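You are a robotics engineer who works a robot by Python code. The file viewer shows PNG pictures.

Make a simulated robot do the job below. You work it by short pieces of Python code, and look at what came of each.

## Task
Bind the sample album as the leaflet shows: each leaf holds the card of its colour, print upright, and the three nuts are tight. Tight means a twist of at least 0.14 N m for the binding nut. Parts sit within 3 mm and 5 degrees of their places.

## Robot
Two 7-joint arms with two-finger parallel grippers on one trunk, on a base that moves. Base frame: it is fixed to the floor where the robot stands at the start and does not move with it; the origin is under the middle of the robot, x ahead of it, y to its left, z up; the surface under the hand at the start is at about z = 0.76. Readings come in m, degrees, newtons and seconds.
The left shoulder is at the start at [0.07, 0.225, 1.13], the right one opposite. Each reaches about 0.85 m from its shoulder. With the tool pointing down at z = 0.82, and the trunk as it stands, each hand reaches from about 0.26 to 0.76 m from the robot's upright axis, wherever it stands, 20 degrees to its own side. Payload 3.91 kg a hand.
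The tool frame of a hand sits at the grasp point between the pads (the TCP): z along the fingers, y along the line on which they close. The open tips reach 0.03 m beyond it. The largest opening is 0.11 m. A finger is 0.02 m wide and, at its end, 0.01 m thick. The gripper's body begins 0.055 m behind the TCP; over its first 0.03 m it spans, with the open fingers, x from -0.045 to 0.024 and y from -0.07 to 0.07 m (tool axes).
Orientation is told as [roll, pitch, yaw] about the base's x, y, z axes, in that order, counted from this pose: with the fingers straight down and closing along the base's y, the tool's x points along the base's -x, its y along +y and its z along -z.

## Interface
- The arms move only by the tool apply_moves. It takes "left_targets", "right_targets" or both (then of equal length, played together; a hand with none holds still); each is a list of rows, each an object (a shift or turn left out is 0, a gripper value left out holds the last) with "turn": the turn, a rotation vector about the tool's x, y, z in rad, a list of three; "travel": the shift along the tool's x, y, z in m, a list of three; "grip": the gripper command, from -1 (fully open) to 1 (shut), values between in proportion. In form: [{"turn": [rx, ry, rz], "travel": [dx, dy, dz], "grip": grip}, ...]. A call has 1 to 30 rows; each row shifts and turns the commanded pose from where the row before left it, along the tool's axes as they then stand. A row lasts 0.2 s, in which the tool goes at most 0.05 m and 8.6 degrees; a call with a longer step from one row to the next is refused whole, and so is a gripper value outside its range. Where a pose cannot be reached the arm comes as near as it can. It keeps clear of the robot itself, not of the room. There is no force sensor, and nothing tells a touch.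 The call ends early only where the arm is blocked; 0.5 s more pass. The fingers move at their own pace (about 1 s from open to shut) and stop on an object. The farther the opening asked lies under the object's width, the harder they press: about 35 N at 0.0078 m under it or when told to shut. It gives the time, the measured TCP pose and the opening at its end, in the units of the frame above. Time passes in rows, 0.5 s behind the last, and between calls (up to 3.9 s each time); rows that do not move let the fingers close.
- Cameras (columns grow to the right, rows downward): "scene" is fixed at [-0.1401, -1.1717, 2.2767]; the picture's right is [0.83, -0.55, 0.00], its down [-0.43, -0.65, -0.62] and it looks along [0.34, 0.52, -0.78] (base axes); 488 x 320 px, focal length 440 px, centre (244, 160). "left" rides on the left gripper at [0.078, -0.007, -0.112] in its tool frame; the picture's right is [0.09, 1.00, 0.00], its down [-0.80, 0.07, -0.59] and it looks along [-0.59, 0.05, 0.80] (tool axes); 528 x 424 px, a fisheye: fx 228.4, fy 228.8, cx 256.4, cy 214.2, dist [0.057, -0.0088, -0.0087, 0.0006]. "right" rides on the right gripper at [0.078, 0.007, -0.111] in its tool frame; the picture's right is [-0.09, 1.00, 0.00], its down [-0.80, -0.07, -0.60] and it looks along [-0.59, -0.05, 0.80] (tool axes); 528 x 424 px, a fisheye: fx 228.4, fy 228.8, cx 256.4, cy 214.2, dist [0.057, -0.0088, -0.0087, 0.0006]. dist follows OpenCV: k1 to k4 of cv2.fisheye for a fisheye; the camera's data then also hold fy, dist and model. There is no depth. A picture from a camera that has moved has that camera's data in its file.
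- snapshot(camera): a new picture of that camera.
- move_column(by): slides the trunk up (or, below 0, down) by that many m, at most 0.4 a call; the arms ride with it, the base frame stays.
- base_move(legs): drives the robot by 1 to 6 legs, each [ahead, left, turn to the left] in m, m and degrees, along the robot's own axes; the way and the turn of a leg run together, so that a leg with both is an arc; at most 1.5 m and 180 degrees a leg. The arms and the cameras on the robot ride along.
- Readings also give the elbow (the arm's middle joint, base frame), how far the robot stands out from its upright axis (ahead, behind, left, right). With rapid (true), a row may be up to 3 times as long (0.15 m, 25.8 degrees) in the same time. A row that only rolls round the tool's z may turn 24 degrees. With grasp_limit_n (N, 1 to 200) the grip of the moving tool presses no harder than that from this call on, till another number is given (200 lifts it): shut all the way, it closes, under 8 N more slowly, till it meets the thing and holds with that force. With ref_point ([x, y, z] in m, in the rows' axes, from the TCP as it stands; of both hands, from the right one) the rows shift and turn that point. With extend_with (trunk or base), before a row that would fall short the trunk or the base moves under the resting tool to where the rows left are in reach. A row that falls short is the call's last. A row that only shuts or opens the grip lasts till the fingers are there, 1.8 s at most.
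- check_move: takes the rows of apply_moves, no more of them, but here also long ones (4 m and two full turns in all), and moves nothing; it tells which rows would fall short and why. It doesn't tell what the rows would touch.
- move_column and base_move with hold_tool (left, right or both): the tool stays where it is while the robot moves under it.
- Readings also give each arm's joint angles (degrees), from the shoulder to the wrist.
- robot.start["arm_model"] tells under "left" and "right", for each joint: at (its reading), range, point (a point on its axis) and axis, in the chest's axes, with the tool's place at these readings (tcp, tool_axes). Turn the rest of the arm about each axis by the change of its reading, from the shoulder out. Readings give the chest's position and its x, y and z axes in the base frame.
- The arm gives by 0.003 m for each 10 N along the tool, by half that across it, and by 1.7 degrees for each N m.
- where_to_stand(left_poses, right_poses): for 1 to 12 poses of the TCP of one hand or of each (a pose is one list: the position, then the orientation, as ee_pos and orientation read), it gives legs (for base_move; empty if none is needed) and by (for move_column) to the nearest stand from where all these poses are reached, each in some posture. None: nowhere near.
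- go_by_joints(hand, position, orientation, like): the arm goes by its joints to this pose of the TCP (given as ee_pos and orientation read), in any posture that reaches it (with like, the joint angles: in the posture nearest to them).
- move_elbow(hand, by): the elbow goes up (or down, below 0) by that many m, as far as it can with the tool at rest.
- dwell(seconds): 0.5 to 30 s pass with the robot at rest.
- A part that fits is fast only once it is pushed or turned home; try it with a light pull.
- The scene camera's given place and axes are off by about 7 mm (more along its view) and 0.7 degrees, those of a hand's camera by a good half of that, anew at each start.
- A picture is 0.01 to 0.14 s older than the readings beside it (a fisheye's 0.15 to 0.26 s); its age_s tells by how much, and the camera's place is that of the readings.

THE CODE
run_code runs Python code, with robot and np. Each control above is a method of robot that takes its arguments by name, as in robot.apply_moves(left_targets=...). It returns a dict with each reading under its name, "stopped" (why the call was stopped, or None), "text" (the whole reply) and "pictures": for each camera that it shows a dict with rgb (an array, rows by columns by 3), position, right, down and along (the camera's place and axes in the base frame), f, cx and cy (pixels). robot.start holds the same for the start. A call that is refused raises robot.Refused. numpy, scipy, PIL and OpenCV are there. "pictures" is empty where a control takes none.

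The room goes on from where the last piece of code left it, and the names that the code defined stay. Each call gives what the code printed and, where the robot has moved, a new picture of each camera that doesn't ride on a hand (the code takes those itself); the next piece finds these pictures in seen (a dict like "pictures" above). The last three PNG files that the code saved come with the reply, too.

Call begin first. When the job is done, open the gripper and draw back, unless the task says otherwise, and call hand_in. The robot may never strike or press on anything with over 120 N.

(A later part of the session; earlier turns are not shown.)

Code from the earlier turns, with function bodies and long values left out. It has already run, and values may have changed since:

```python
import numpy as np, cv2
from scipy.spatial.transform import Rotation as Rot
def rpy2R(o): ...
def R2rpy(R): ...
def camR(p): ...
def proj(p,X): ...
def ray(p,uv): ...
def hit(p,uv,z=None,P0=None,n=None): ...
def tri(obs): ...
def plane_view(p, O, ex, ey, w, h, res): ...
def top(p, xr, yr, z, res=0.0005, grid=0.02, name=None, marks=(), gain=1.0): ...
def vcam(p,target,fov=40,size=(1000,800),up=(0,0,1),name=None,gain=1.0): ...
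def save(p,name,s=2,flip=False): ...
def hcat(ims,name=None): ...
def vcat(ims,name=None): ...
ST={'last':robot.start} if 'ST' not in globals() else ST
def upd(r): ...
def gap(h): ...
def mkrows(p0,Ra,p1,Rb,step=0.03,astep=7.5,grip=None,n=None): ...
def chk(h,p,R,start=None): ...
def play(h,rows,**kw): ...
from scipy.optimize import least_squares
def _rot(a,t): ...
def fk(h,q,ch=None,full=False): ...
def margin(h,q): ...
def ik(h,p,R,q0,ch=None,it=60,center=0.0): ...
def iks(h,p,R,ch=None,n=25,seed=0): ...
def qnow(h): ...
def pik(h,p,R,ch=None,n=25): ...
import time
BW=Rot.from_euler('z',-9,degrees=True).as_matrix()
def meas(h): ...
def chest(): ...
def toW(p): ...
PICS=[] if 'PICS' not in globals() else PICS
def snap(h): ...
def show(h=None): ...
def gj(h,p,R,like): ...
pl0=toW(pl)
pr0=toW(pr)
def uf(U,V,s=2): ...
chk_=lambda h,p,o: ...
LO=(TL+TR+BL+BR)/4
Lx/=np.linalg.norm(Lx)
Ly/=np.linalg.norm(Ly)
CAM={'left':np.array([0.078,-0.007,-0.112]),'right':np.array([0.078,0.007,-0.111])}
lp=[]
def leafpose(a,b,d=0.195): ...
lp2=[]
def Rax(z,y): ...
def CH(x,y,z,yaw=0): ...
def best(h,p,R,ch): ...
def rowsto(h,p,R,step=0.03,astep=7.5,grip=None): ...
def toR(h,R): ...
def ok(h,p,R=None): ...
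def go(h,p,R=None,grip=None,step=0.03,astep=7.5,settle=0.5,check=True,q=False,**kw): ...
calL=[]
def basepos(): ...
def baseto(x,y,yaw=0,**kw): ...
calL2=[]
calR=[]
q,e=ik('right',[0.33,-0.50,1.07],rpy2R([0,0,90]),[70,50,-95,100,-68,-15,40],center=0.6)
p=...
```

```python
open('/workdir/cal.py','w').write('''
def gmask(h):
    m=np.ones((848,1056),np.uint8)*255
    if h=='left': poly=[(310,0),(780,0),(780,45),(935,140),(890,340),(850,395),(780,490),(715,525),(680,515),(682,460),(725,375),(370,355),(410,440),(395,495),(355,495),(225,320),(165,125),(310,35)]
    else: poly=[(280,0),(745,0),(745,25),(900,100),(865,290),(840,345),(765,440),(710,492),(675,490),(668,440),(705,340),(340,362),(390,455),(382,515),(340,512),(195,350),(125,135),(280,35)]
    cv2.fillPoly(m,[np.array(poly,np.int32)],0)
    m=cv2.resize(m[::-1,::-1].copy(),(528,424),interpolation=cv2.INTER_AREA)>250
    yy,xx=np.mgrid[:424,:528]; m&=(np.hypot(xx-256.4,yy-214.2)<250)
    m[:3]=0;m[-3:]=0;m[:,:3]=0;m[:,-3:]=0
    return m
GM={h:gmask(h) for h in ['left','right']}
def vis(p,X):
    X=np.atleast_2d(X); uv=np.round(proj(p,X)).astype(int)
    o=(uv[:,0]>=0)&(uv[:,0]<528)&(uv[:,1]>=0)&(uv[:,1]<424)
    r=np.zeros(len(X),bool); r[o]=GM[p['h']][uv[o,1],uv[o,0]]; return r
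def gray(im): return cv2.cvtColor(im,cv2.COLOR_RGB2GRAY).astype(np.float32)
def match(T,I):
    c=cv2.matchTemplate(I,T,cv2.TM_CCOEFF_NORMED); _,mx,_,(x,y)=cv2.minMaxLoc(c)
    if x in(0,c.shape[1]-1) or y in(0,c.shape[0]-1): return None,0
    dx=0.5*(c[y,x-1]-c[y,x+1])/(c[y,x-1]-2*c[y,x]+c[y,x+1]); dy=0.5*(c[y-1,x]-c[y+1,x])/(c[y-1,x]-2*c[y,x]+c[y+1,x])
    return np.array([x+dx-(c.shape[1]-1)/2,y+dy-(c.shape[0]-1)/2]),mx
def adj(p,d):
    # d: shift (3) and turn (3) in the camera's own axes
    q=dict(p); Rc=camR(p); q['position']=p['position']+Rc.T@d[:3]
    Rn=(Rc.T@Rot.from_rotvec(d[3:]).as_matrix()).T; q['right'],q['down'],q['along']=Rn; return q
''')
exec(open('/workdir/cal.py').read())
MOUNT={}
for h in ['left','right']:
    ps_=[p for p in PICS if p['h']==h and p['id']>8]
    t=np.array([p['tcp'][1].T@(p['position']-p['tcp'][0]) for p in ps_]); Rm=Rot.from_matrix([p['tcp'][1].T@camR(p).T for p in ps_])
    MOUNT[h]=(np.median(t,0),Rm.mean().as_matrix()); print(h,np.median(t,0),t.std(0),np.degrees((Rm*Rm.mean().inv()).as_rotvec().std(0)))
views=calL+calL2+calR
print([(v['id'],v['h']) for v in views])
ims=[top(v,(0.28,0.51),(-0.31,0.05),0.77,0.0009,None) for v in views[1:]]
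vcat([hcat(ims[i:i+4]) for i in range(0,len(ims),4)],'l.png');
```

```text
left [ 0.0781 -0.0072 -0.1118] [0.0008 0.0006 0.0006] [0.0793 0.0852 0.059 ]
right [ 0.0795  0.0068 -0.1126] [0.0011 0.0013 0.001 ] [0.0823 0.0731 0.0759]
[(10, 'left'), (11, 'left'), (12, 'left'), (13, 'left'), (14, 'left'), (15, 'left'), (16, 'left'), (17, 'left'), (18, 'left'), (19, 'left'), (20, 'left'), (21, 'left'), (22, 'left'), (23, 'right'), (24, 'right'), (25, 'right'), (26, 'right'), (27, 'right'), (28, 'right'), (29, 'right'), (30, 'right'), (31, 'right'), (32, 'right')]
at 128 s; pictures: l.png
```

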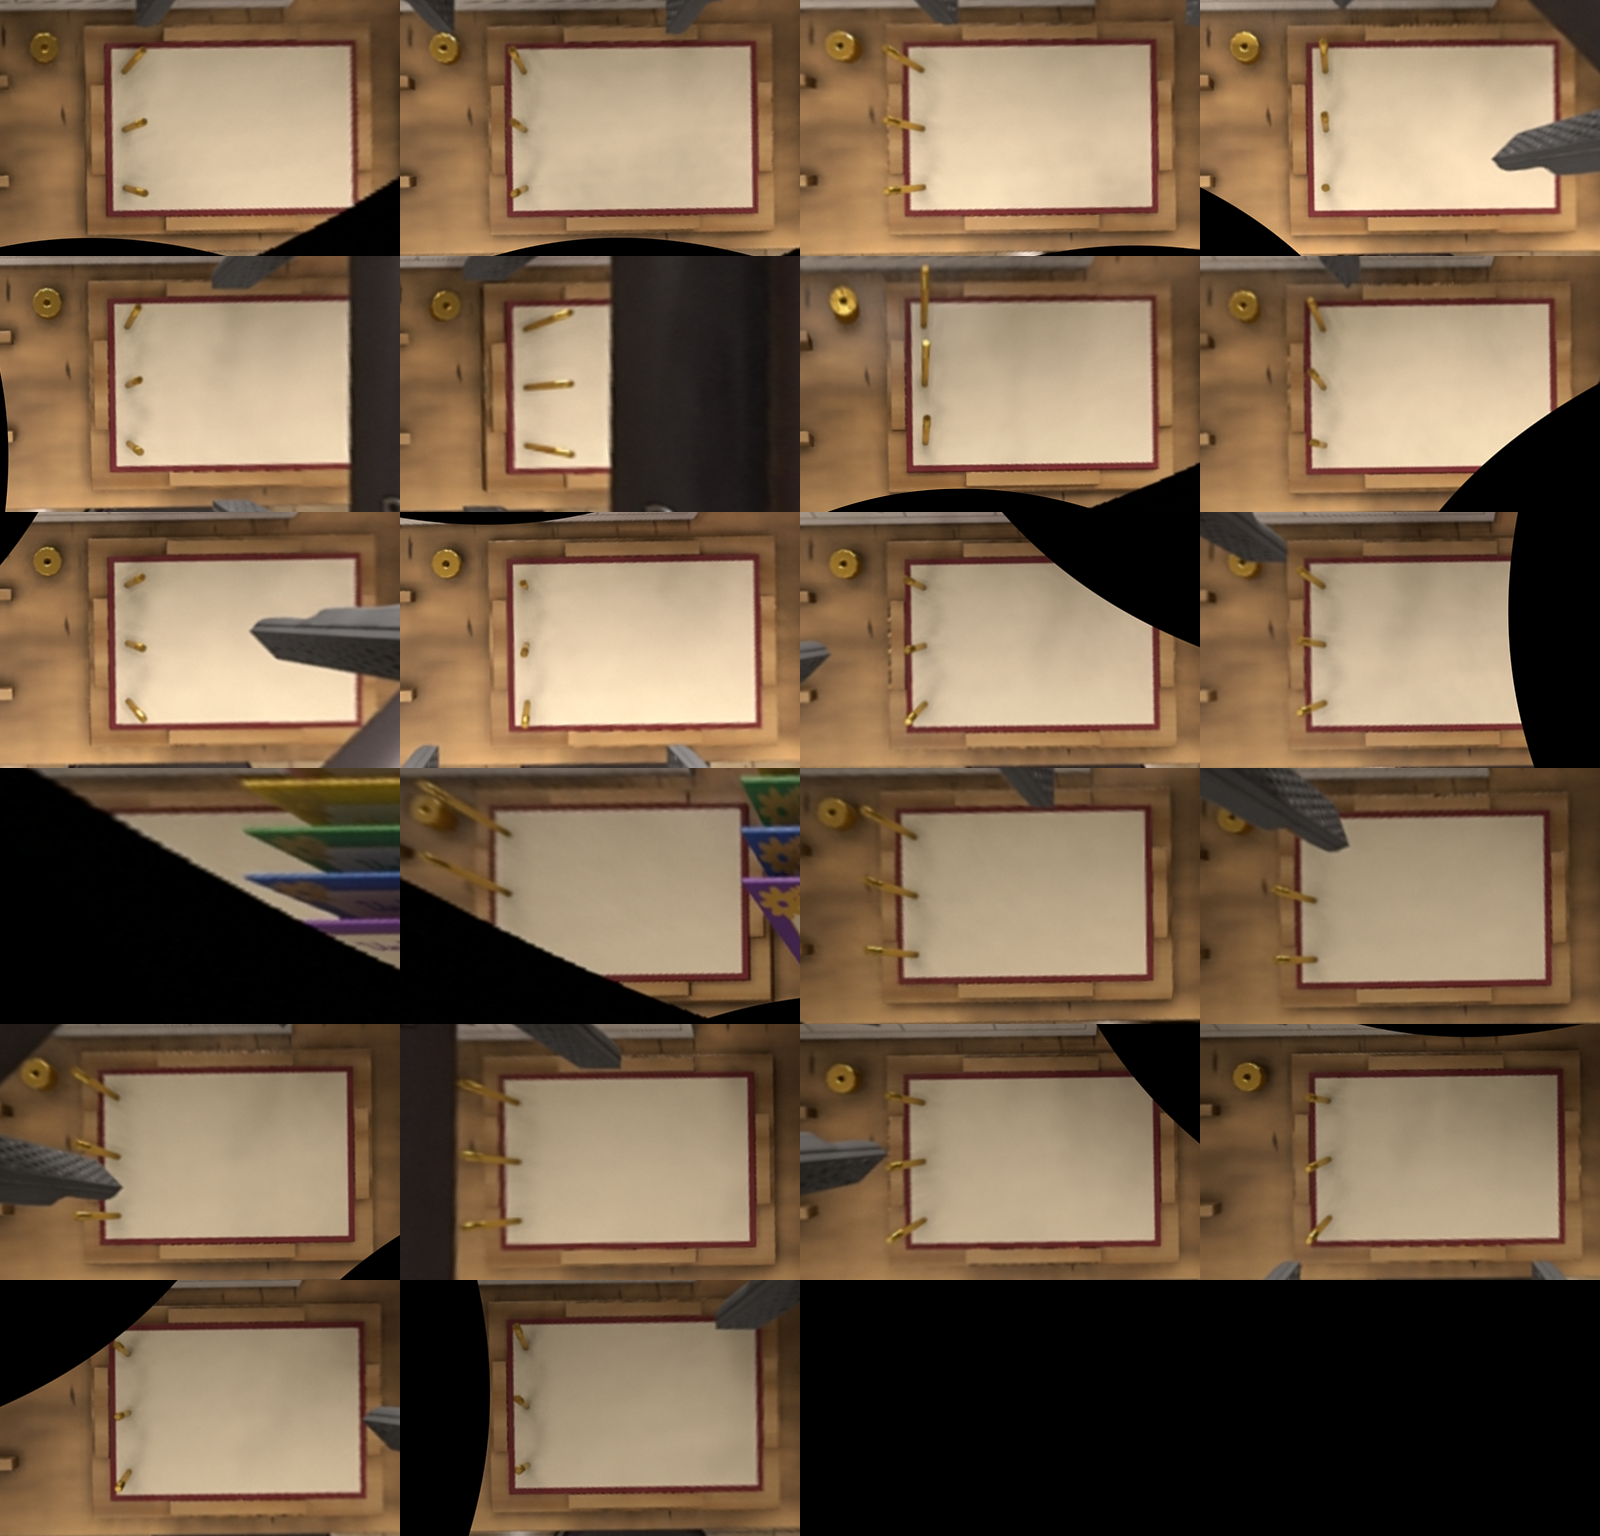

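```python
from scipy.sparse import lil_matrix
def collect(views,feats,res=0.0005,search=0.010,thr=0.8):
    obs=[]
    for fi,(X,ex,ey,sz) in enumerate(feats):
        n=np.cross(ex,ey); corners=[X+ex*a*sz*0.7+ey*b*sz*0.7 for a in(-1,0,1) for b in(-1,0,1)]
        vs=[]
        for vi,v in enumerate(views):
            d=X-v['position']; dist=np.linalg.norm(d); c=abs(d@n)/dist
            if c>0.35 and dist<0.55 and vis(v,corners).all(): vs.append((dist/np.sqrt(c),vi))
        if len(vs)<3: continue
        vs.sort(); T=gray(plane_view(views[vs[0][1]],X,ex,ey,sz,sz,res))
        o=[]
        for _,vi in vs:
            I=gray(plane_view(views[vi],X,ex,ey,sz+2*search,sz+2*search,res)); d,s=match(T,I)
            if d is not None and s>thr: o.append((fi,vi,proj(views[vi],X+ex*d[0]*res+ey*d[1]*res)))
        if len(o)>=3: obs+=o
    return obs
feats=[]
for v in [lp[0],lp[1],lp[2]]+lp2+[calL2[3],calL2[5]]:
    res=0.0005; im=gray(plane_view(v,LO,Lx,Ly,0.41,0.29,res))
    pts=cv2.goodFeaturesToTrack(cv2.GaussianBlur(im,(0,0),2),150,0.03,30,blockSize=9)
    for (u,w) in pts[:,0]:
        X=LO+Lx*(u-im.shape[1]/2)*res+Ly*(w-im.shape[0]/2)*res
        if vis(v,[X+Lx*a*0.02+Ly*b*0.02 for a in(-1,1) for b in(-1,1)]).all() and all(np.linalg.norm(X-f[0])>0.022 for f in feats): feats.append((X,Lx,Ly,0.024))
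nl=len(feats)
ex=np.array([0,-1.,0]); ey=np.array([-1.,0,0])
v=calL2[0]
for u,w in [(112,46),(351,46),(351,207),(112,210)]:
    feats.append((np.array([0.51-w*0.0009,0.05-u*0.0009,0.772]),ex,ey,0.010))
for v in [calL[0],calL[1],calL2[1],calR[0],calR[2]]:
    res=0.0005; O=np.array([0.5,-0.2,0.76]); im=gray(plane_view(v,O,ex,ey,1.1,0.44,res))
    pts=cv2.goodFeaturesToTrack(cv2.GaussianBlur(im,(0,0),2),300,0.002,30,blockSize=9)
    for (u,w) in pts[:,0]:
        X=O+ex*(u-im.shape[1]/2)*res+ey*(w-im.shape[0]/2)*res
        free=(0.0<X[1]<0.32 and 0.29<X[0]<0.49 and abs(X[0]-0.44)>0.02 and abs(X[0]-0.345)>0.02 and abs(X[1]-0.165)>0.02) or (-0.31<X[1]<-0.23 and 0.505<X[0]<0.62) or (-0.72<X[1]<-0.53 and 0.3<X[0]<0.45)
        if free and vis(v,[X+ex*a*0.02+ey*b*0.02 for a in(-1,1) for b in(-1,1)]).all() and all(np.linalg.norm(X-f[0])>0.015 for f in feats): feats.append((X,ex,ey,0.02))
obs=collect(views,feats); print(nl,len(feats),len(obs),np.bincount([o[1] for o in obs]))
def BA(views,feats,obs,sp=0.0005,sr=0.001,src='cam'):
    fid=sorted(set(o[0] for o in obs)); fm={f:i for i,f in enumerate(fid)}
    nv=len(views); x0=np.r_[np.zeros(12+6*nv),np.array([feats[f][0] for f in fid]).ravel()]
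    by=[[o for o in obs if o[1]==vi] for vi in range(nv)]
    idx=[np.array([fm[o[0]] for o in b],int) for b in by]; uv=[np.array([o[2] for o in b]).reshape(-1,2) for b in by]
    hi=[0 if v['h']=='left' else 6 for v in views]
    def fun(x):
        P=x[12+6*nv:].reshape(-1,3); r=[]
        for vi,v in enumerate(views):
            q=adj(adj(v,x[hi[vi]:hi[vi]+6]),x[12+6*vi:18+6*vi]); r.append(((proj(q,P[idx[vi]])-uv[vi])/0.25).ravel())
        r=np.concatenate(r); r=np.sign(r)*np.sqrt(2*np.log1p(r**2/2))
        return np.r_[r,(x[12:12+6*nv].reshape(-1,6)/np.array([sp]*3+[sr]*3)).ravel()]
    m=len(fun(x0)); S=lil_matrix((m,len(x0)),dtype=int); k=0
    for vi in range(nv):
        for j in idx[vi]:
            S[k:k+2,hi[vi]:hi[vi]+6]=1; S[k:k+2,12+6*vi:18+6*vi]=1; S[k:k+2,12+6*nv+3*j:15+6*nv+3*j]=1; k+=2
    for j in range(6*nv): S[k+j,12+j]=1
    from scipy.optimize._numdiff import approx_derivative
    x=x0.copy(); lam=1e-3
    for it in range(30):
        r=fun(x); J=approx_derivative(fun,x,method='2-point',abs_step=1e-7,sparsity=S).toarray(); H=J.T@J
        for _ in range(8):
            dx=-np.linalg.solve(H+lam*np.diag(np.diag(H))*1e-3,J.T@r)
            if (fun(x+dx)**2).sum()<(r**2).sum(): x=x+dx; lam/=3; break
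            lam*=10
        if np.abs(dx).max()<1e-6: break
    P=x[12+6*nv:].reshape(-1,3); e=[]
    for vi,v in enumerate(views):
        q=adj(adj(v,x[hi[vi]:hi[vi]+6]),x[12+6*vi:18+6*vi]); e.append(np.linalg.norm(proj(q,P[idx[vi]])-uv[vi],axis=1))
    print('median px',np.median(np.concatenate(e)),'cost',(fun(x)**2).sum())
    return x[:12],x[12:12+6*nv].reshape(-1,6),{f:P[i] for f,i in fm.items()},np.sqrt(np.diag(np.linalg.inv(H)))[:12]
t=time.time()
he,pv,P3,sd=BA(views,feats,obs)
print(he*1000,sd*1000); print(np.round(pv*1000,1)); print(time.time()-t)
print([P3.get(nl+i) for i in range(4)])
```

```text
99 154 582 [28 27 25 34 25 25 32 37 23 21 16 26 20 18 45 54 16 13 21 38 16 11 11]
Traceback (most recent call last):
  File "code25", line 71, in <module>
    he,pv,P3,sd=BA(views,feats,obs)
                ~~^^^^^^^^^^^^^^^^^
  File "code25", line 61, in BA
    dx=-np.linalg.solve(H+lam*np.diag(np.diag(H))*1e-3,J.T@r)
        ~~~~~~~~~~~~~~~^^^^^^^^^^^^^^^^^^^^^^^^^^^^^^^^^^^^^^
numpy.linalg.LinAlgError: Singular matrix
at 128 s; pictures: none, as the robot has not moved
```

```python
def BA(views,feats,obs,sp=0.0005,sr=0.001):
    fid=sorted(set(o[0] for o in obs)); fm={f:i for i,f in enumerate(fid)}
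    nv=len(views); x=np.r_[np.zeros(12+6*nv),np.array([feats[f][0] for f in fid]).ravel()]; x0=x.copy()
    by=[[o for o in obs if o[1]==vi] for vi in range(nv)]
    idx=[np.array([fm[o[0]] for o in b],int) for b in by]; uv=[np.array([o[2] for o in b]).reshape(-1,2) for b in by]
    hi=[0 if v['h']=='left' else 6 for v in views]; N=len(x); e6=np.eye(6)*1e-6
    W=np.r_[np.tile([1/0.01]*3+[1/0.02]*3,2),np.tile([1/sp]*3+[1/sr]*3,nv),np.ones(3*len(fid))/0.02]
    for it in range(25):
        H=np.diag(W**2); g=W**2*(x-x0); P=x[12+6*nv:].reshape(-1,3); E=[]
        for vi,v in enumerate(views):
            a=x[hi[vi]:hi[vi]+6]; b=x[12+6*vi:18+6*vi]; Pv=P[idx[vi]]; n=len(Pv)
            if n==0: continue
            q=adj(adj(v,a),b); u0=proj(q,Pv); r=u0-uv[vi]; en=np.linalg.norm(r,axis=1); E.append(en)
            c=max(0.4,4*0.7**it); w=np.repeat(1/np.sqrt(1+(en/c)**2),2)/0.25
            J=np.zeros((2*n,N))
            for k in range(6):
                J[:,hi[vi]+k]=((proj(adj(adj(v,a+e6[k]),b),Pv)-u0)/1e-6).ravel()
                J[:,12+6*vi+k]=((proj(adj(adj(v,a),b+e6[k]),Pv)-u0)/1e-6).ravel()
            for k in range(3):
                d=(proj(q,Pv+e6[k,:3])-u0)/1e-6
                J[2*np.arange(n),12+6*nv+3*idx[vi]+k]=d[:,0]; J[2*np.arange(n)+1,12+6*nv+3*idx[vi]+k]=d[:,1]
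            J*=w[:,None]; H+=J.T@J; g+=J.T@(w*r.ravel())
        x=x-np.linalg.solve(H,g)
    E=np.concatenate(E); print('median px',np.median(E),'frac>1',(E>1).mean())
    P=x[12+6*nv:].reshape(-1,3)
    return x[:12],x[12:12+6*nv].reshape(-1,6),{f:P[i] for f,i in fm.items()},np.sqrt(np.diag(np.linalg.inv(H)))[:12]
print(any(not np.isfinite(o[2]).all() for o in obs))
obs=[o for o in obs if np.isfinite(o[2]).all()]
t=time.time()
he,pv,P3,sd=BA(views,feats,obs)
print(he*1000,sd*1000); print(np.round(pv*1000,1)); print(time.time()-t)
print([P3.get(nl+i) for i in range(4)])
```

```text
False
median px 0.11039929357142428 frac>1 0.07216494845360824
[ 0.8118 -0.051  -2.2129 -0.3461 -5.7706 -1.571  -4.18   -1.7143 -0.134   1.2751 -2.4472  0.354 ] [0.2016 0.5707 0.7064 0.6652 0.7359 0.828  0.2683 0.5898 0.7179 0.8399 0.7885 0.841 ]
[[ 0.1  0.1  0.1 -0.   0.6  0.4]
 [-0.2 -0.4  0.3  0.5  0.5  0.4]
 [ 0.5  0.1 -0.5  0.2  0.4  0.3]
 [ 0.4 -1.1 -0.2  1.3  0.  -0.8]
 [ 0.2 -0.6  0.4  0.7  0.   0.1]
 [-1.2 -0.7 -0.2  0.6 -0.9 -0.6]
 [ 0.5  1.1  0.4 -1.1  0.2  1. ]
 [ 0.3  0.2 -0.  -0.7  0.3 -1.1]
 [ 0.2  0.5 -0.5 -0.8 -0.   0.2]
 [-0.7  0.3 -0.2 -0.5 -0.7 -0.1]
 [-0.2  0.5 -0.4 -0.2 -1.2  0.5]
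 [ 0.  -0.2  0.2  0.2  0.1  0.1]
 [ 0.1  0.2  0.7 -0.1  0.6 -0.4]
 [ 0.1  0.2  0.2 -0.4  0.3 -0. ]
 [-0.4 -0.3 -0.2  0.3  0.4 -1.3]
 [ 0.3 -0.5  0.2  0.7 -0.5  0.6]
 [-1.3  0.7  0.5 -1.3 -1.4  0.2]
 [ 0.4  0.3  0.3 -0.4  0.7 -0. ]
 [-0.8  0.2 -0.   0.2 -1.  -0.3]
 [ 0.6 -0.4 -0.3  0.3  0.5  0.7]
 [ 0.2  0.2 -0.6  0.1  0.1 -0.3]
 [ 1.  -0.7 -0.3  0.8  1.1  0.1]
 [-0.   0.4  0.  -0.4 -0.2  0.3]]
2.022393226623535
[array([ 0.4699, -0.05  ,  0.7738]), array([ 0.4741, -0.2682,  0.7721]), array([ 0.3255, -0.2694,  0.7736]), array([ 0.319 , -0.0512,  0.7735])]
at 128 s; pictures: none, as the robot has not moved
```

```python
# refine features and rematch with corrected poses
def corr(views,he,pv): return [adj(adj(v,he[:6] if v['h']=='left' else he[6:]),pv[i]) for i,v in enumerate(views)]
cv_=corr(views,he,pv)
feats2=[(P3.get(i,f[0]),)+tuple(f[1:]) for i,f in enumerate(feats)]
obs2=[o for o in collect(cv_,feats2,search=0.002,thr=0.85) if np.isfinite(o[2]).all()]; print(len(obs2))
he,pv,P3,sd=BA(views,feats2,obs2,sp=0.0015,sr=0.003); print(he*1000,sd*1000)
cv_=corr(views,he,pv)
for h in ['left','right']:
    D=[]
    for v,c,b in zip(views,cv_,pv):
        if v['h']!=h: continue
        a=adj(v,he[:6] if h=='left' else he[6:])
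        # tool pose implied by true cam, by the given cam, and the reading
        t,Rm=MOUNT[h]; Ra=camR(v).T@Rm.T; ca=v['position']-Ra@t
        off=Ra.T@(a['position']-ca); Rr_=Ra.T@camR(a).T
        Rt=camR(c).T@Rr_.T; ct=c['position']-Rt@off
        D.append(np.r_[ca-ct,v['tcp'][0]-ct,Rot.from_matrix(Ra@Rt.T).as_rotvec(),Rot.from_matrix(v['tcp'][1]@Rt.T).as_rotvec()]*1000)
        print(v['id'],np.round(D[-1],1))
    print(np.std(D,0))
```

```text
532
median px 0.08904408568935748 frac>1 0.005639097744360902
[ 0.8584  0.0804 -2.4674 -0.3959 -5.935  -1.5174 -4.3732 -1.7946 -0.3161  0.7149 -1.8412  0.6358] [0.4837 1.1054 1.3975 1.1222 1.6637 1.9766 0.6054 1.1624 1.4292 1.3837 1.7912 1.988 ]
10 [-0.1 -0.2 -0.2  0.1 -0.4 -0.3 -1.8 -0.2 -0.4 -0.9  0.6 -0.9]
11 [ 0.2  0.2  0.5 -0.5  0.2 -0.6 -1.3 -0.5 -0.6 -0.4 -0.7 -1.2]
12 [ 0.3 -0.7 -0.5  0.8  0.3  0.3  0.1 -0.3  0.1  2.  -2.5 -0.5]
13 [ 1.4 -0.4  0.4  0.2 -0.   0.6  1.5 -0.9 -0.3  2.6  2.7 -0.4]
14 [ 0.1 -0.3  0.9  0.5 -0.1 -0.2 -0.9 -0.5  0.1 -0.3 -2.5  0.3]
15 [ 1.6 -0.9  0.2  0.6  1.   0.4 -0.1 -0.5  0.6 -1.6  1.5  1.3]
16 [-0.6  1.2 -0.3 -1.3  0.6  0.   0.3  1.2  0.7 -1.  -0.7  3.2]
17 [-0.1 -0.5 -0.1  0.2 -0.6 -0.3  1.   1.5 -1.1  0.9  2.3 -1.2]
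18 [ 0.1 -0.2 -0.8  0.9  0.4 -0.7 -1.2  0.9 -0.2 -1.4 -1.4 -0.8]
19 [ 0.8 -0.6 -0.6 -0.1  0.3  0.3  0.1 -1.3  0.2 -0.1 -1.1  0.6]
20 [ 0.4 -0.3 -0.6  0.8 -1.  -1.1 -1.4 -0.1  2.1  0.1 -0.3 -0.2]
21 [-0.  -0.   0.3  0.1 -0.2 -0.2  0.4  0.   0.1 -0.5 -1.5 -0.2]
22 [ 0.3 -0.8  0.7  1.  -0.  -0.5  1.1  0.4 -0.9  0.1 -0.5 -0.5]
[0.5854 0.5191 0.5292 0.6204 0.5069 0.4741 1.0126 0.7861 0.7902 1.1767 1.5908 1.1605]
23 [-0.4 -0.   0.2  0.2  1.4 -0.9  0.2  0.  -0.2  0.6  1.   0. ]
24 [ 0.5  0.5  0.1 -0.3  0.2 -0.7  1.4 -0.1 -0.9  1.  -0.6  0.4]
25 [ 0.2 -0.3  0.3  0.4 -0.5 -0.2  0.8 -1.9  1.3  3.5 -0.8 -0.9]
26 [-1.4  1.5  0.1  0.1  0.3  0.6  0.1  2.1  1.  -0.7 -0.8  3.2]
27 [-0.1 -0.7 -0.2 -0.1 -0.1  1.2 -0.7 -0.7 -0.9 -0.6 -0.9  0.1]
28 [-1.1 -0.  -0.2  0.3  0.2 -0.3  0.2  0.5 -0.   0.2  0.2 -0.7]
29 [ 0.2  0.9 -0.2  0.2 -0.6  0.1  0.5 -0.5  0.5  0.4  1.3 -0.8]
30 [-0.3  0.1 -0.9  2.3  0.6  0.8 -0.  -0.6  0.1 -1.1 -0.   0.6]
31 [-1.8  1.   1.2  1.4  0.2 -0.4  0.4  1.4 -1.1  2.3  2.9 -0.5]
32 [ 0.2  0.3 -0.4  0.2  0.8  0.1  0.5  0.1  0.9  3.   1.3 -0.8]
[0.7499 0.63   0.5114 0.7504 0.5523 0.6515 0.52   1.066  0.811  1.4903 1.1848 1.158 ]
at 128 s; pictures: none, as the robot has not moved
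```

```python
he,pv,P3,sd=BA(views,feats2,obs2,sp=0.0006,sr=0.0011); print(he*1000,sd*1000)
cv_=corr(views,he,pv)
tz=np.array([P3[i] for i in P3 if i>=nl+4]); print(np.sort(tz[:,2]))
print([P3.get(nl+i) for i in range(4)])
ims=[]
for vi in [0,1,6,3,15,16,18]:
    v=cv_[vi]; ims.append(plane_view(v,[0.395,-0.0625,0.795],[-1,0,0],[0,0,-1],0.15,0.07,0.0002))
vcat([hcat(ims[0:2]),hcat(ims[2:4]),hcat(ims[4:6])],'l.png')
top(cv_[10],(0.30,0.50),(-0.16,0.04),0.7735,0.0002,0.01,'r.png');
```

```text
median px 0.09501618156005666 frac>1 0.005639097744360902
[ 0.822   0.1661 -2.4534 -0.2335 -5.7372 -1.803  -4.2853 -1.6666 -0.3595  0.9285 -2.1754  0.4705] [0.2276 0.6469 0.8044 0.6841 0.8141 0.9269 0.3002 0.6675 0.8164 0.8578 0.8759 0.9423]
[0.7585 0.7595 0.7599 0.7602 0.7605 0.7607 0.7609 0.7609 0.7611 0.7612 0.7612 0.7612 0.7612 0.7613 0.7613 0.7613 0.7614 0.7615 0.7616 0.7617 0.7633 0.7634
 0.7639 0.7641 0.7642 0.7642 0.7643 0.7643 0.7644 0.7645 0.7647 0.7648 0.7729 0.775 ]
[array([ 0.4699, -0.0504,  0.7744]), array([ 0.4744, -0.2681,  0.7724]), array([ 0.3255, -0.2695,  0.7738]), array([ 0.3188, -0.0514,  0.7739])]
at 128 s; pictures: l.png, r.png
```

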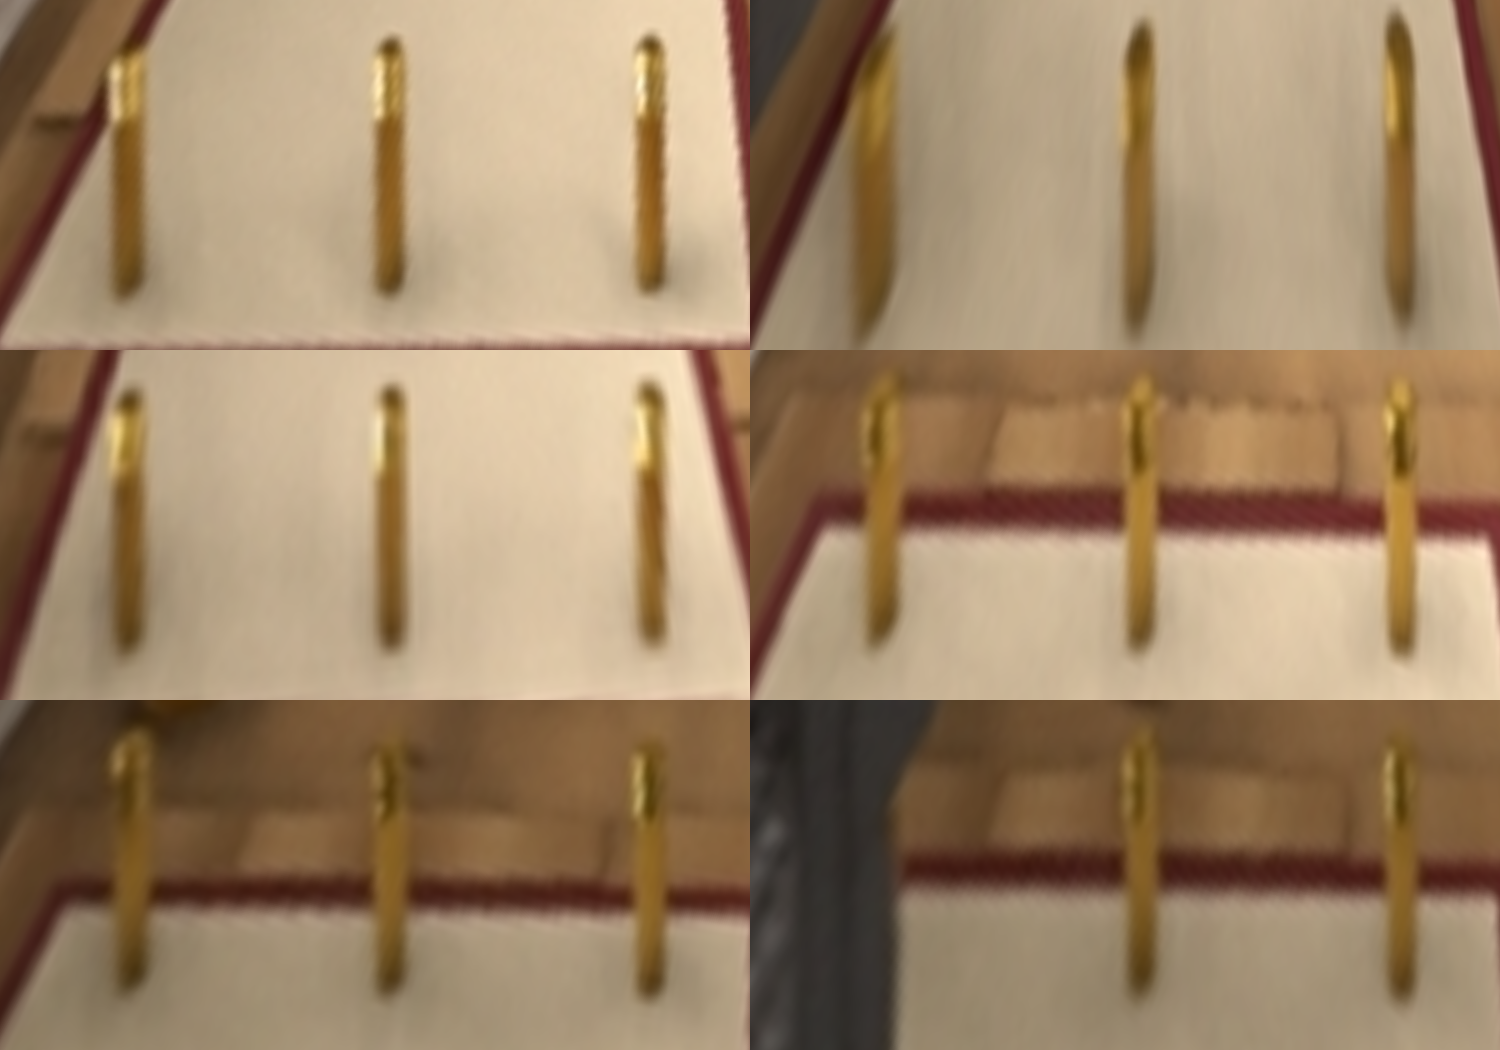

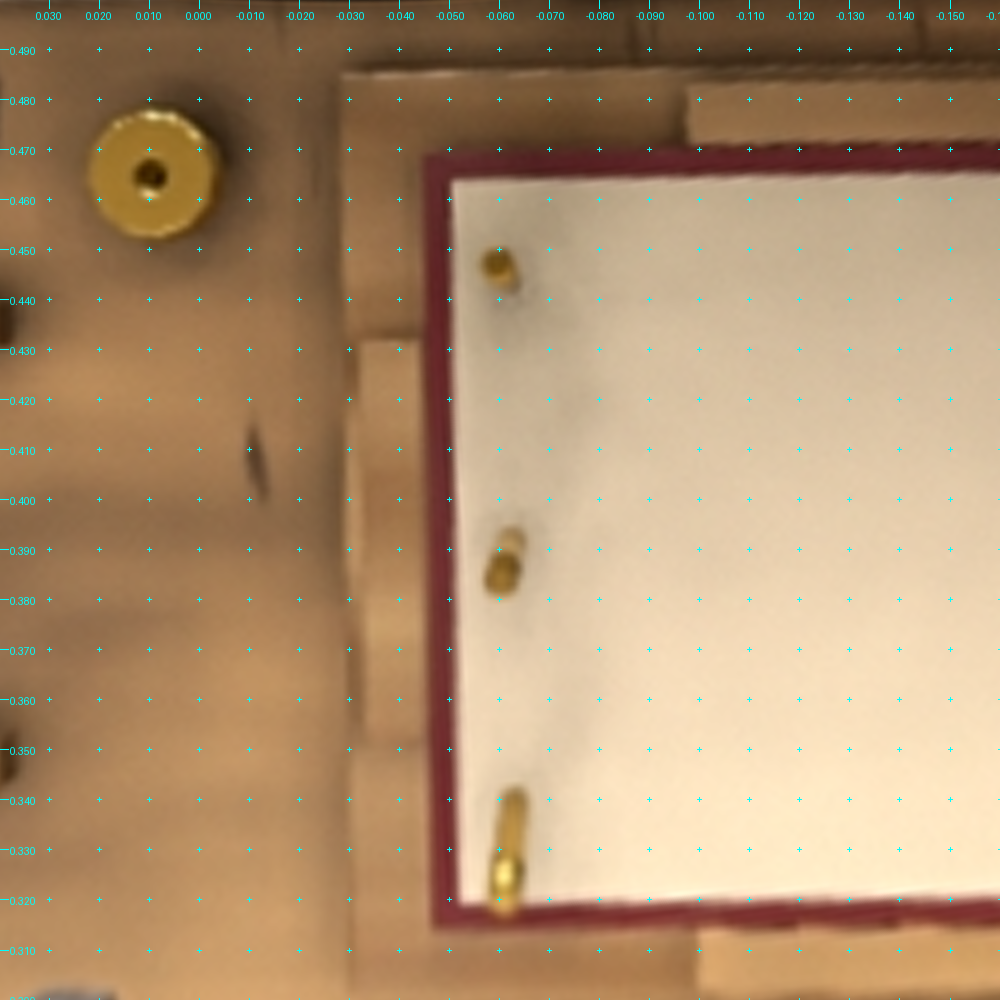

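```python
HE={'left':he[:6].copy(),'right':he[6:].copy()}
MOUNT={h:(CAM[h].copy(),MOUNT[h][1]) for h in CAM}
for h in CAM:
    t=np.array([p['tcp'][1].T@(p['position']-p['tcp'][0]) for p in PICS if p['h']==h and p['id']>8]); print(h,t.mean(0))
    MOUNT[h]=(np.clip(t.mean(0),CAM[h]-0.0005,CAM[h]+0.0005),MOUNT[h][1])
# map of templates
MAP=[]
for i,X in P3.items():
    _,fx,fy,sz=feats2[i]; n=np.cross(fx,fy); vs=[]
    for o in obs2:
        if o[0]==i and np.linalg.norm(proj(cv_[o[1]],X)-o[2])<0.3:
            d=X-cv_[o[1]]['position']; dist=np.linalg.norm(d); vs.append((dist/np.sqrt(abs(d@n)/dist),o[1],o[2]))
    if len(vs)<3 or nl<=i<nl+4: continue
    if i>=nl and abs(X[2]-0.761)>0.0012: continue
    vs.sort(key=lambda a:a[0]); v=cv_[vs[0][1]]; Xc=hit(v,vs[0][2],P0=X,n=n)
    MAP.append(dict(X=X,ex=fx,ey=fy,sz=sz,T=gray(plane_view(v,Xc,fx,fy,sz,sz,0.0005))))
print(len(MAP))
open('/workdir/mv3.py','w').write('''
CMD={} if 'CMD' not in globals() else CMD
def sync(h=None):
    for hh in ([h] if h else ['left','right']): CMD[hh]=meas(hh)
def toR(h,R):
    if R is None: return CMD[h][1]
    return rpy2R(R) if np.ndim(R)==1 else np.array(R)
def pathrows(h,way,step=0.03,astep=7.5,grip=None):
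    p0,Ra=CMD[h]; rows=[]
    for p,R in way:
        R=Ra if R is None else toR(h,R); rows+=mkrows(p0,Ra,p,R,step,astep,grip); p0,Ra=np.array(p,float),R
    return rows,(p0,Ra)
def okp(h,way,quiet=False):
    rows,_=pathrows(h,way,0.04,8)
    if len(rows)>30: rows,_=pathrows(h,way,0.2,40)
    t=robot.check_move(**{h+'_targets':rows})['text']
    if 'every row is in reach' not in t:
        if not quiet: print('CHECK',t)
        return False
    return True
def ok(h,p,R=None): return okp(h,[(p,R)])
def err(h):
    pm,Rm=meas(h); p,R=CMD[h]; return (pm-p)*1000,np.degrees(Rot.from_matrix(Rm@R.T).as_rotvec())
def rep(h):
    e,a=err(h); print(h[0].upper(),np.round(CMD[h][0],4),'err',np.round(e,1),'deg',np.round(a,1),'q',np.round(qnow(h)).astype(int),'gap',gap(h))
def path(h,way,grip=None,step=0.03,astep=7.5,settle=0.5,check=True,q=False,**kw):
    if check and not okp(h,way): raise RuntimeError('not reachable')
    rows,end=pathrows(h,way,step,astep,grip)
    r=play(h,rows,**kw)
    if r['stopped']: upd(robot.dwell(seconds=0.5)); sync(h); show(h); raise RuntimeError('stopped: '+str(r['stopped']))
    CMD[h]=end
    if settle: upd(robot.dwell(seconds=settle))
    if not q: rep(h)
    return r
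def go(h,p,R=None,**kw): return path(h,[(p,R)],**kw)
def rel(h,d,**kw): return go(h,CMD[h][0]+np.array(d,float),None,**kw)
def g2c(w): return float(np.clip(1-2*w/0.11,-1,1))
def grip(h,w,settle=0.5,**kw):
    r=play(h,[{'grip':g2c(w)}],**kw)
    if settle: upd(robot.dwell(seconds=settle))
    print('grip',h,w,'->',gap(h),'err',np.round(err(h)[0],1),np.round(err(h)[1],1)); return r
def gjo(h,p,R,like):
    R=toR(h,R); q,e=ik(h,p,R,like,center=0.6); r=gj(h,p,R,q); upd(robot.dwell(seconds=0.5))
    if r['stopped']: sync(h); raise RuntimeError('stopped')
    CMD[h]=(np.array(p,float),R); rep(h)
def basepos():
    b=ST['last']['robot x, y, heading']; return np.r_[(BW@np.array([b[0],b[1],0]))[:2],b[2]-9]
def baseto(x,y,yaw=0,**kw):
    b=basepos(); d=Rot.from_euler('z',-b[2],degrees=True).apply([x-b[0],y-b[1],0])
    r=upd(robot.base_move(legs=[[float(d[0]),float(d[1]),float(yaw-b[2])]],**kw))
    if r['stopped']: print('STOPPED',r['stopped'])
    upd(robot.dwell(seconds=1.0)); sync(); print('base',basepos(),'chest',chest()[0])
def colto(z,**kw):
    r=upd(robot.move_column(by=float(z-chest()[0][2]),**kw))
    if r['stopped']: print('STOPPED',r['stopped'])
    upd(robot.dwell(seconds=0.7)); sync(); print('chest',chest()[0])
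def campose(p,tp,tR):
    t,Rm=MOUNT[p['h']]; q=dict(p); q['position']=tp+tR@t; q['right'],q['down'],q['along']=(tR@Rm).T
    return adj(q,HE[p['h']])
def toolof(p):
    h=p['h']; z=campose(p,np.zeros(3),np.eye(3)); R=camR(p).T@camR(z); return p['position']-R@z['position'],R
def refine(p,sp=0.0005,sr=0.001,search=0.003):
    Xs=[];U=[]
    for f in MAP:
        X=f['X']; d=X-p['position']; dist=np.linalg.norm(d); c=d@np.cross(f['ex'],f['ey'])/dist
        if c<0.35 or dist>0.5 or not vis(p,[X+f['ex']*a*f['sz']*0.6+f['ey']*b*f['sz']*0.6 for a in(-1,0,1) for b in(-1,0,1)]).all(): continue
        I=gray(plane_view(p,X,f['ex'],f['ey'],f['sz']+2*search,f['sz']+2*search,0.0005)); dd,s=match(f['T'],I)
        if dd is not None and s>0.85 and np.isfinite(dd).all(): Xs.append(X); U.append(proj(p,X+(f['ex']*dd[0]+f['ey']*dd[1])*0.0005))
    if len(Xs)<4: p['nref']=0; return p
    Xs=np.array(Xs);U=np.array(U); w=np.array([sp]*3+[sr]*3)
    def fun(x):
        r=((proj(adj(p,x*w),Xs)-U)/0.2).ravel(); return np.r_[np.sign(r)*np.sqrt(2*np.log1p(r*r/2)),x]
    s=least_squares(fun,np.zeros(6)); q=adj(p,s.x*w); q['nref']=len(Xs); q['dref']=(q['position']-p['position'])*1000
    q['eref']=np.median(np.linalg.norm(proj(q,Xs)-U,axis=1)); return q
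def snap(h,ref=True):
    p=toW(robot.snapshot(camera=h)['pictures'][h]); p['h']=h; p['id']=len(PICS)
    if h!='scene':
        t,Rm=MOUNT[h]; Ra=camR(p).T@Rm.T; ca=p['position']-Ra@t; pm,Rmm=meas(h)
        tp=(ca+pm)/2; tR=Rot.from_matrix([Ra,Rmm]).mean(weights=[2,1]).as_matrix()
        p=campose(p,tp,tR); p['tcp']=(tp,tR); p['cmd']=CMD.get(h); p['gap']=gap(h)
        if ref: p=refine(p)
        p['tool']=toolof(p)
    PICS.append(p); return p
''')
exec(open('/workdir/mv3.py').read())
sync()
path('right',[([0.35,-0.2,1.0],[0,0,180]),([0.33,-0.45,1.03],[0,0,90])])
baseto(-0.02,-0.33)
rk=[]
for p,o in [([0.38,-0.42,0.96],[0,0,90]),([0.50,-0.57,1.0],[0,0,90]),([0.60,-0.57,1.0],[0,0,90])]:
    go('right',p,o); rk.append(snap('right')); print(rk[-1]['nref'],rk[-1].get('dref'),rk[-1].get('eref'))
save(rk[0],'l.png',2,True); save(rk[1],'r.png',2,True); save(rk[2],'s.png',2,True)
```

```text
left [ 0.078  -0.0071 -0.112 ]
right [ 0.079   0.0067 -0.1126]
64
R [ 0.33 -0.45  1.03] err [ 0.1 -0.1 -0.7] deg [-0.2 -0.2 -0.2] q [  92   45 -110  115  -72   -7   69] gap 0.11
base [-0.0162 -0.326  -0.3   ] chest [-0.0155 -0.3265  1.3841]
R [ 0.38 -0.42  0.96] err [ 1.3 -0.7 -1.2] deg [0.2 0.4 0. ] q [  81   28 -110  102  -67  -12   73] gap 0.11
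0 None None
R [ 0.5  -0.57  1.  ] err [ 3.2  0.4 -1.3] deg [0.2 0.4 0. ] q [  91   40 -114   84  -67    3   44] gap 0.11
0 None None
R [ 0.6  -0.57  1.  ] err [ 2.4  1.8 -2.6] deg [0.1 0.2 0. ] q [  88   21 -116   48  -68   16   31] gap 0.11
0 None None
at 143 s; pictures: scene, l.png, r.png, s.png
```

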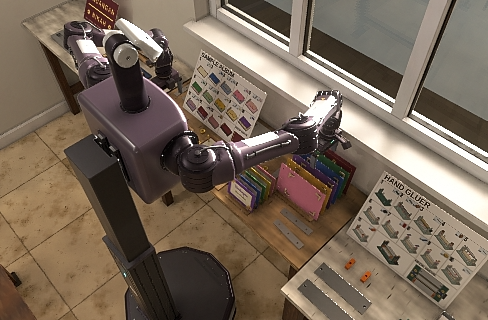

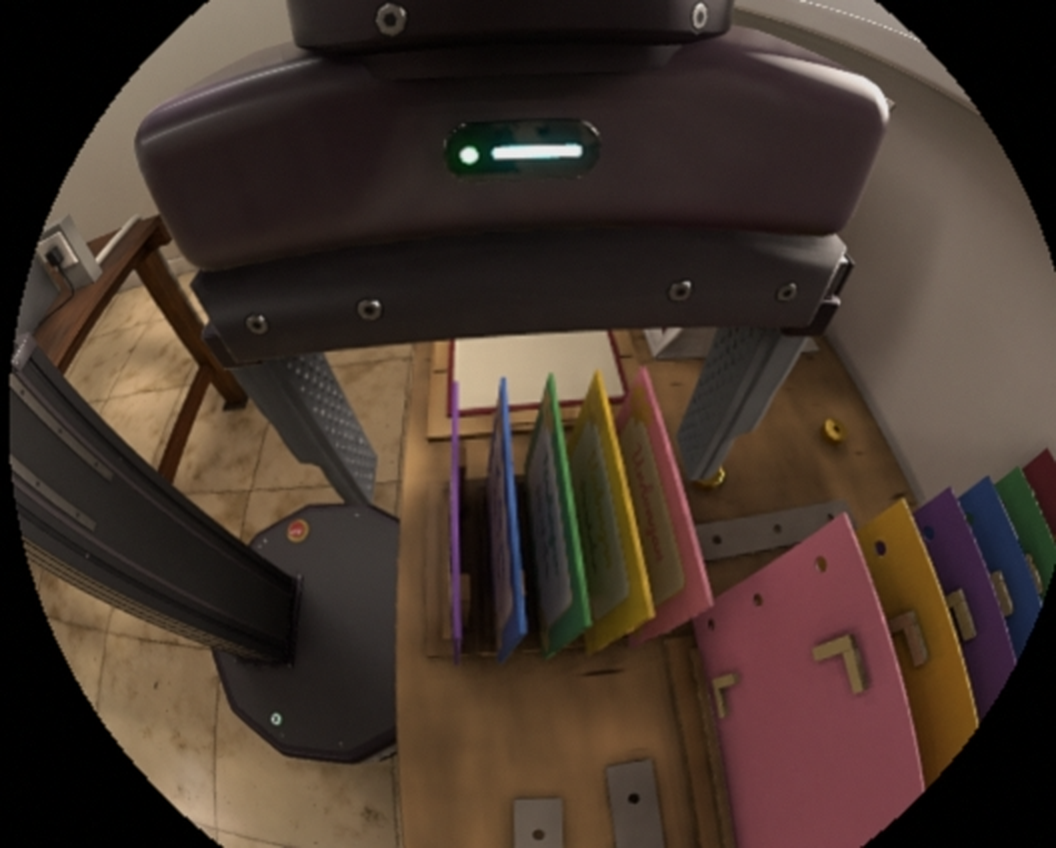

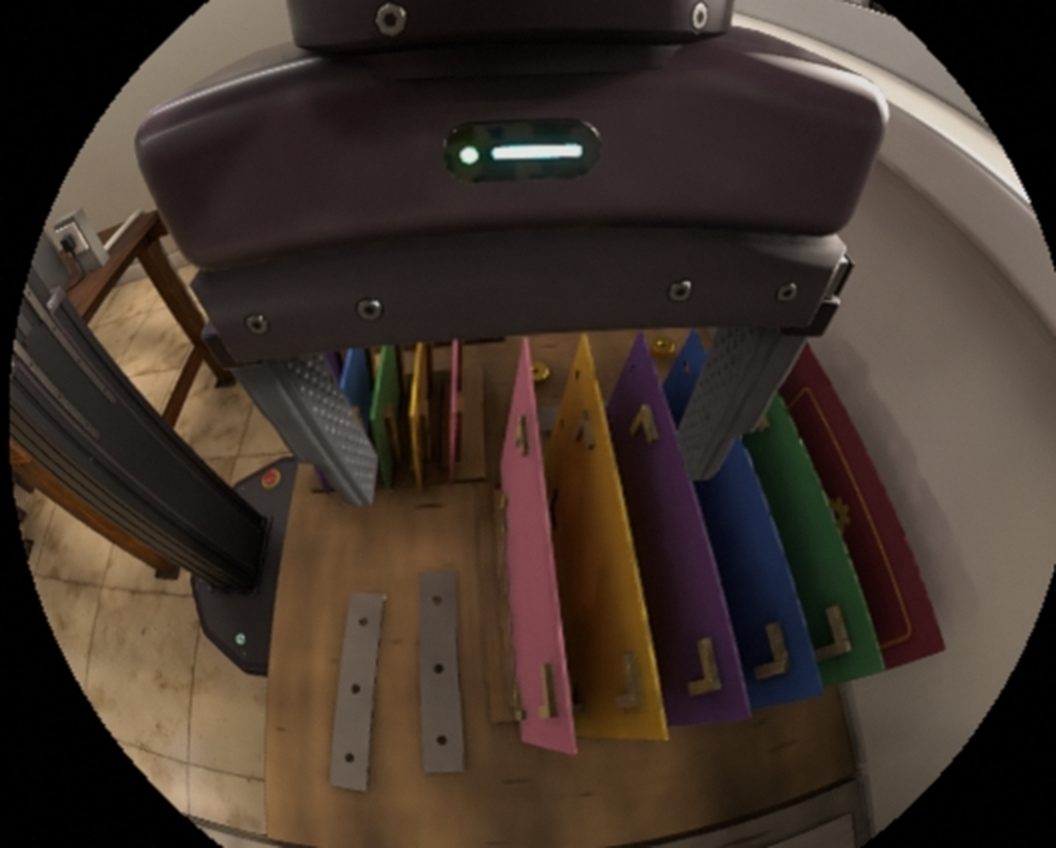

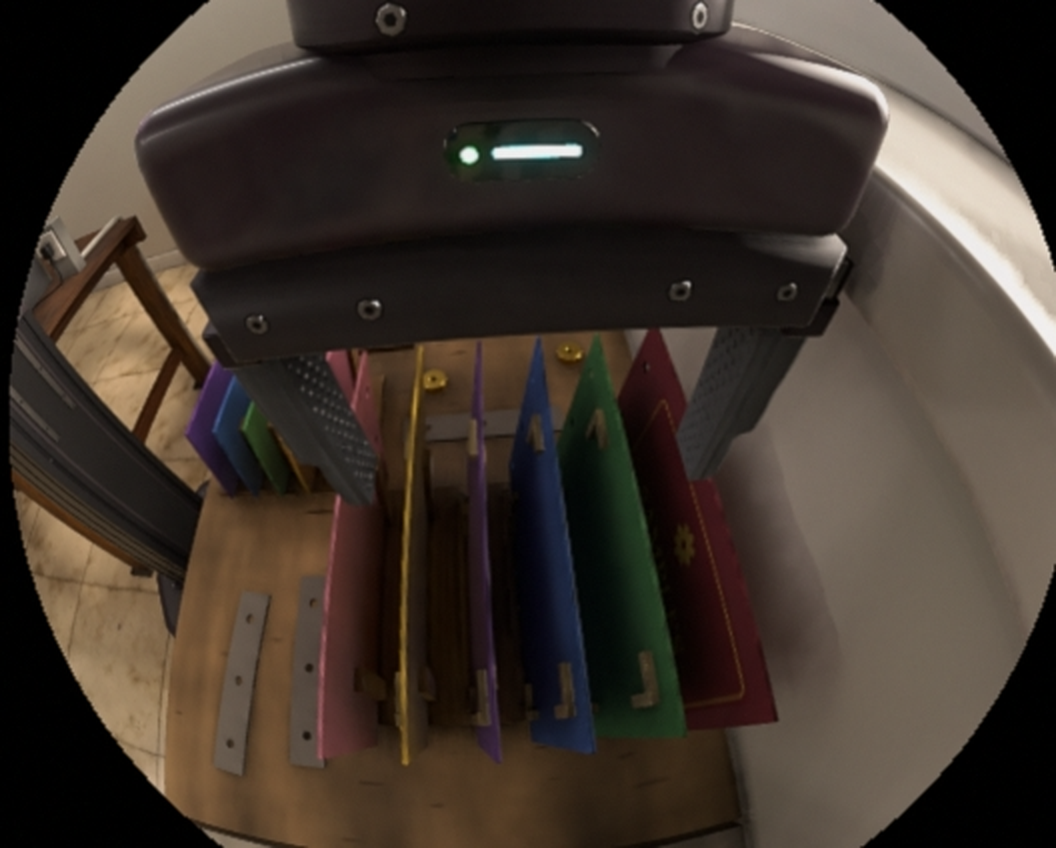

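```python
names=['pink','yellow','purple','blue','green','cover']
A=[(576,753),(667,740),(750,718),(821,693),(884,668),(945,650)]; B=[(320,757),(406,764),(499,762),(595,752),(685,735),(777,720)]
for n,a,b in zip(names,A,B): print(n,'TR',*tri([(rk[1],uf(*a)),(rk[2],uf(*b))]))
C=[(848,513),(904,499),(950,487),(990,477),(1018,467),(1046,449)]; D=[None,(421,344),(479,340),(539,338),(598,336),None]
for n,a,b in zip(names,C,D):
    if b: print(n,'TL',*tri([(rk[0],uf(*a)),(rk[2],uf(*b))]))
v23,v24,v25=cv_[13],cv_[14],cv_[15]
print('pink TR',*tri([(rk[1],uf(576,753)),(v23,uf(595,434)),(v24,uf(841,397))]))
print('pink BR',*tri([(rk[1],uf(522,740)),(v23,uf(593,609)),(v24,uf(819,567))]))
print('pink TL',*tri([(rk[0],uf(848,513)),(v23,uf(258,458)),(v24,uf(563,415))]))
print('card purple TL',*tri([(rk[0],uf(456,382)),(v25,uf(597,652)),(v24,uf(317,691))]))
print('card purple TR',*tri([(rk[0],uf(457,638)),(v25,uf(877,593)),(v24,uf(656,674))]))
print('card purple BR',*tri([(rk[0],uf(459,662)),(v23,uf(298,815)),(v24,uf(640,805))]))
print('card pink TL',*tri([(rk[0],uf(643,369)),(v25,uf(563,431)),(v24,uf(368,533))]))
print('card pink TR',*tri([(rk[0],uf(713,604)),(v25,uf(801,411)),(v24,uf(605,518))]))
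# wall foot and sill
print('wall foot',hit(rk[2],[uf(737,800),uf(730,735)],0.761),hit(rk[0],[uf(917,500),uf(840,350)],0.761))
pr1=adj(PICS[1],HE['right']); pl1=adj(PICS[0],HE['left']); pl0a=adj(pl0,HE['left']); pr0a=adj(pr0,HE['right'])
print('sill front top-left',*tri([(pl1,uf(425,352)),(pr1,uf(70,378)),(pl0a,uf(197,487))]))
print('sill front bottom-left',*tri([(pl1,uf(427,376)),(pr1,uf(76,393)),(pl0a,uf(203,500))]))
hcat([top(rk[1],(0.47,0.73),(-0.72,-0.42),0.92,0.0004,0.02),top(rk[2],(0.47,0.73),(-0.72,-0.42),0.92,0.0004,0.02)],'l.png');
```

```text
pink TR [ 0.5106 -0.6658  0.9178] [array([0.02, 0.15]), array([ 0.  , -0.14])]
yellow TR [ 0.5463 -0.6663  0.9168] [array([0.03, 0.16]), array([-0.  , -0.17])]
purple TR [ 0.5821 -0.6655  0.9167] [array([-0.05, -0.21]), array([0.02, 0.23])]
blue TR [ 0.6184 -0.6646  0.915 ] [array([-0.2 , -0.66]), array([0.12, 0.78])]
green TR [ 0.6534 -0.6637  0.9181] [array([-0.19, -0.55]), array([0.15, 0.68])]
cover TR [ 0.6904 -0.6672  0.9232] [array([0.02, 0.06]), array([-0.02, -0.08])]
yellow TL [ 0.5441 -0.4475  0.9176] [array([-0.23,  0.69]), array([ 0.15, -0.51])]
purple TL [ 0.5796 -0.4473  0.917 ] [array([-0.13,  0.39]), array([ 0.09, -0.32])]
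blue TL [ 0.6159 -0.4484  0.9172] [array([ 0.08, -0.24]), array([-0.05,  0.21])]
green TL [ 0.6524 -0.4471  0.9152] [array([ 0.16, -0.48]), array([-0.11,  0.46])]
pink TR [ 0.5098 -0.668   0.9167] [array([ 0.87, -2.6 ]), array([1.09, 0.2 ]), array([ 0.54, -0.07])]
pink BR [ 0.4815 -0.6687  0.7682] [array([ 1.18, -2.13]), array([0.74, 0.06]), array([1.25, 0.28])]
pink TL [ 0.5094 -0.4483  0.9167] [array([0.2 , 0.24]), array([0.09, 0.57]), array([-0.26, -0.51])]
card purple TL [ 0.3433 -0.3224  0.8695] [array([-0.  ,  0.26]), array([0.05, 0.05]), array([-0.33, -0.22])]
card purple TR [ 0.3437 -0.4669  0.8701] [array([ 1.28, -0.36]), array([0.49, 1.14]), array([ 0.13, -0.3 ])]
card purple BR [ 0.3249 -0.4646  0.7676] [array([ 2.57, -0.16]), array([-1.87, -0.38]), array([2.58, 2.33])]
card pink TL [ 0.4562 -0.3211  0.8696] [array([-0.39,  1.1 ]), array([-0.21, -0.11]), array([-0.6 , -0.78])]
card pink TR [ 0.4567 -0.4656  0.8712] [array([ 0.91, -1.39]), array([0.15, 0.47]), array([0.77, 0.33])]
wall foot [[ 0.7284 -0.7346  0.761 ]
 [ 0.731  -0.6849  0.761 ]] [[ 0.7282 -0.3972  0.761 ]
 [ 0.7329 -0.2118  0.761 ]]
sill front top-left [0.671  0.3474 1.0779] [array([-0.31,  0.54]), array([-0.31, -0.51]), array([ 0.51, -0.13])]
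sill front bottom-left [0.6672 0.3457 1.0544] [array([0.43, 1.44]), array([ 0.95, -0.97]), array([-1.52,  0.71])]
at 143 s; pictures: l.png
```

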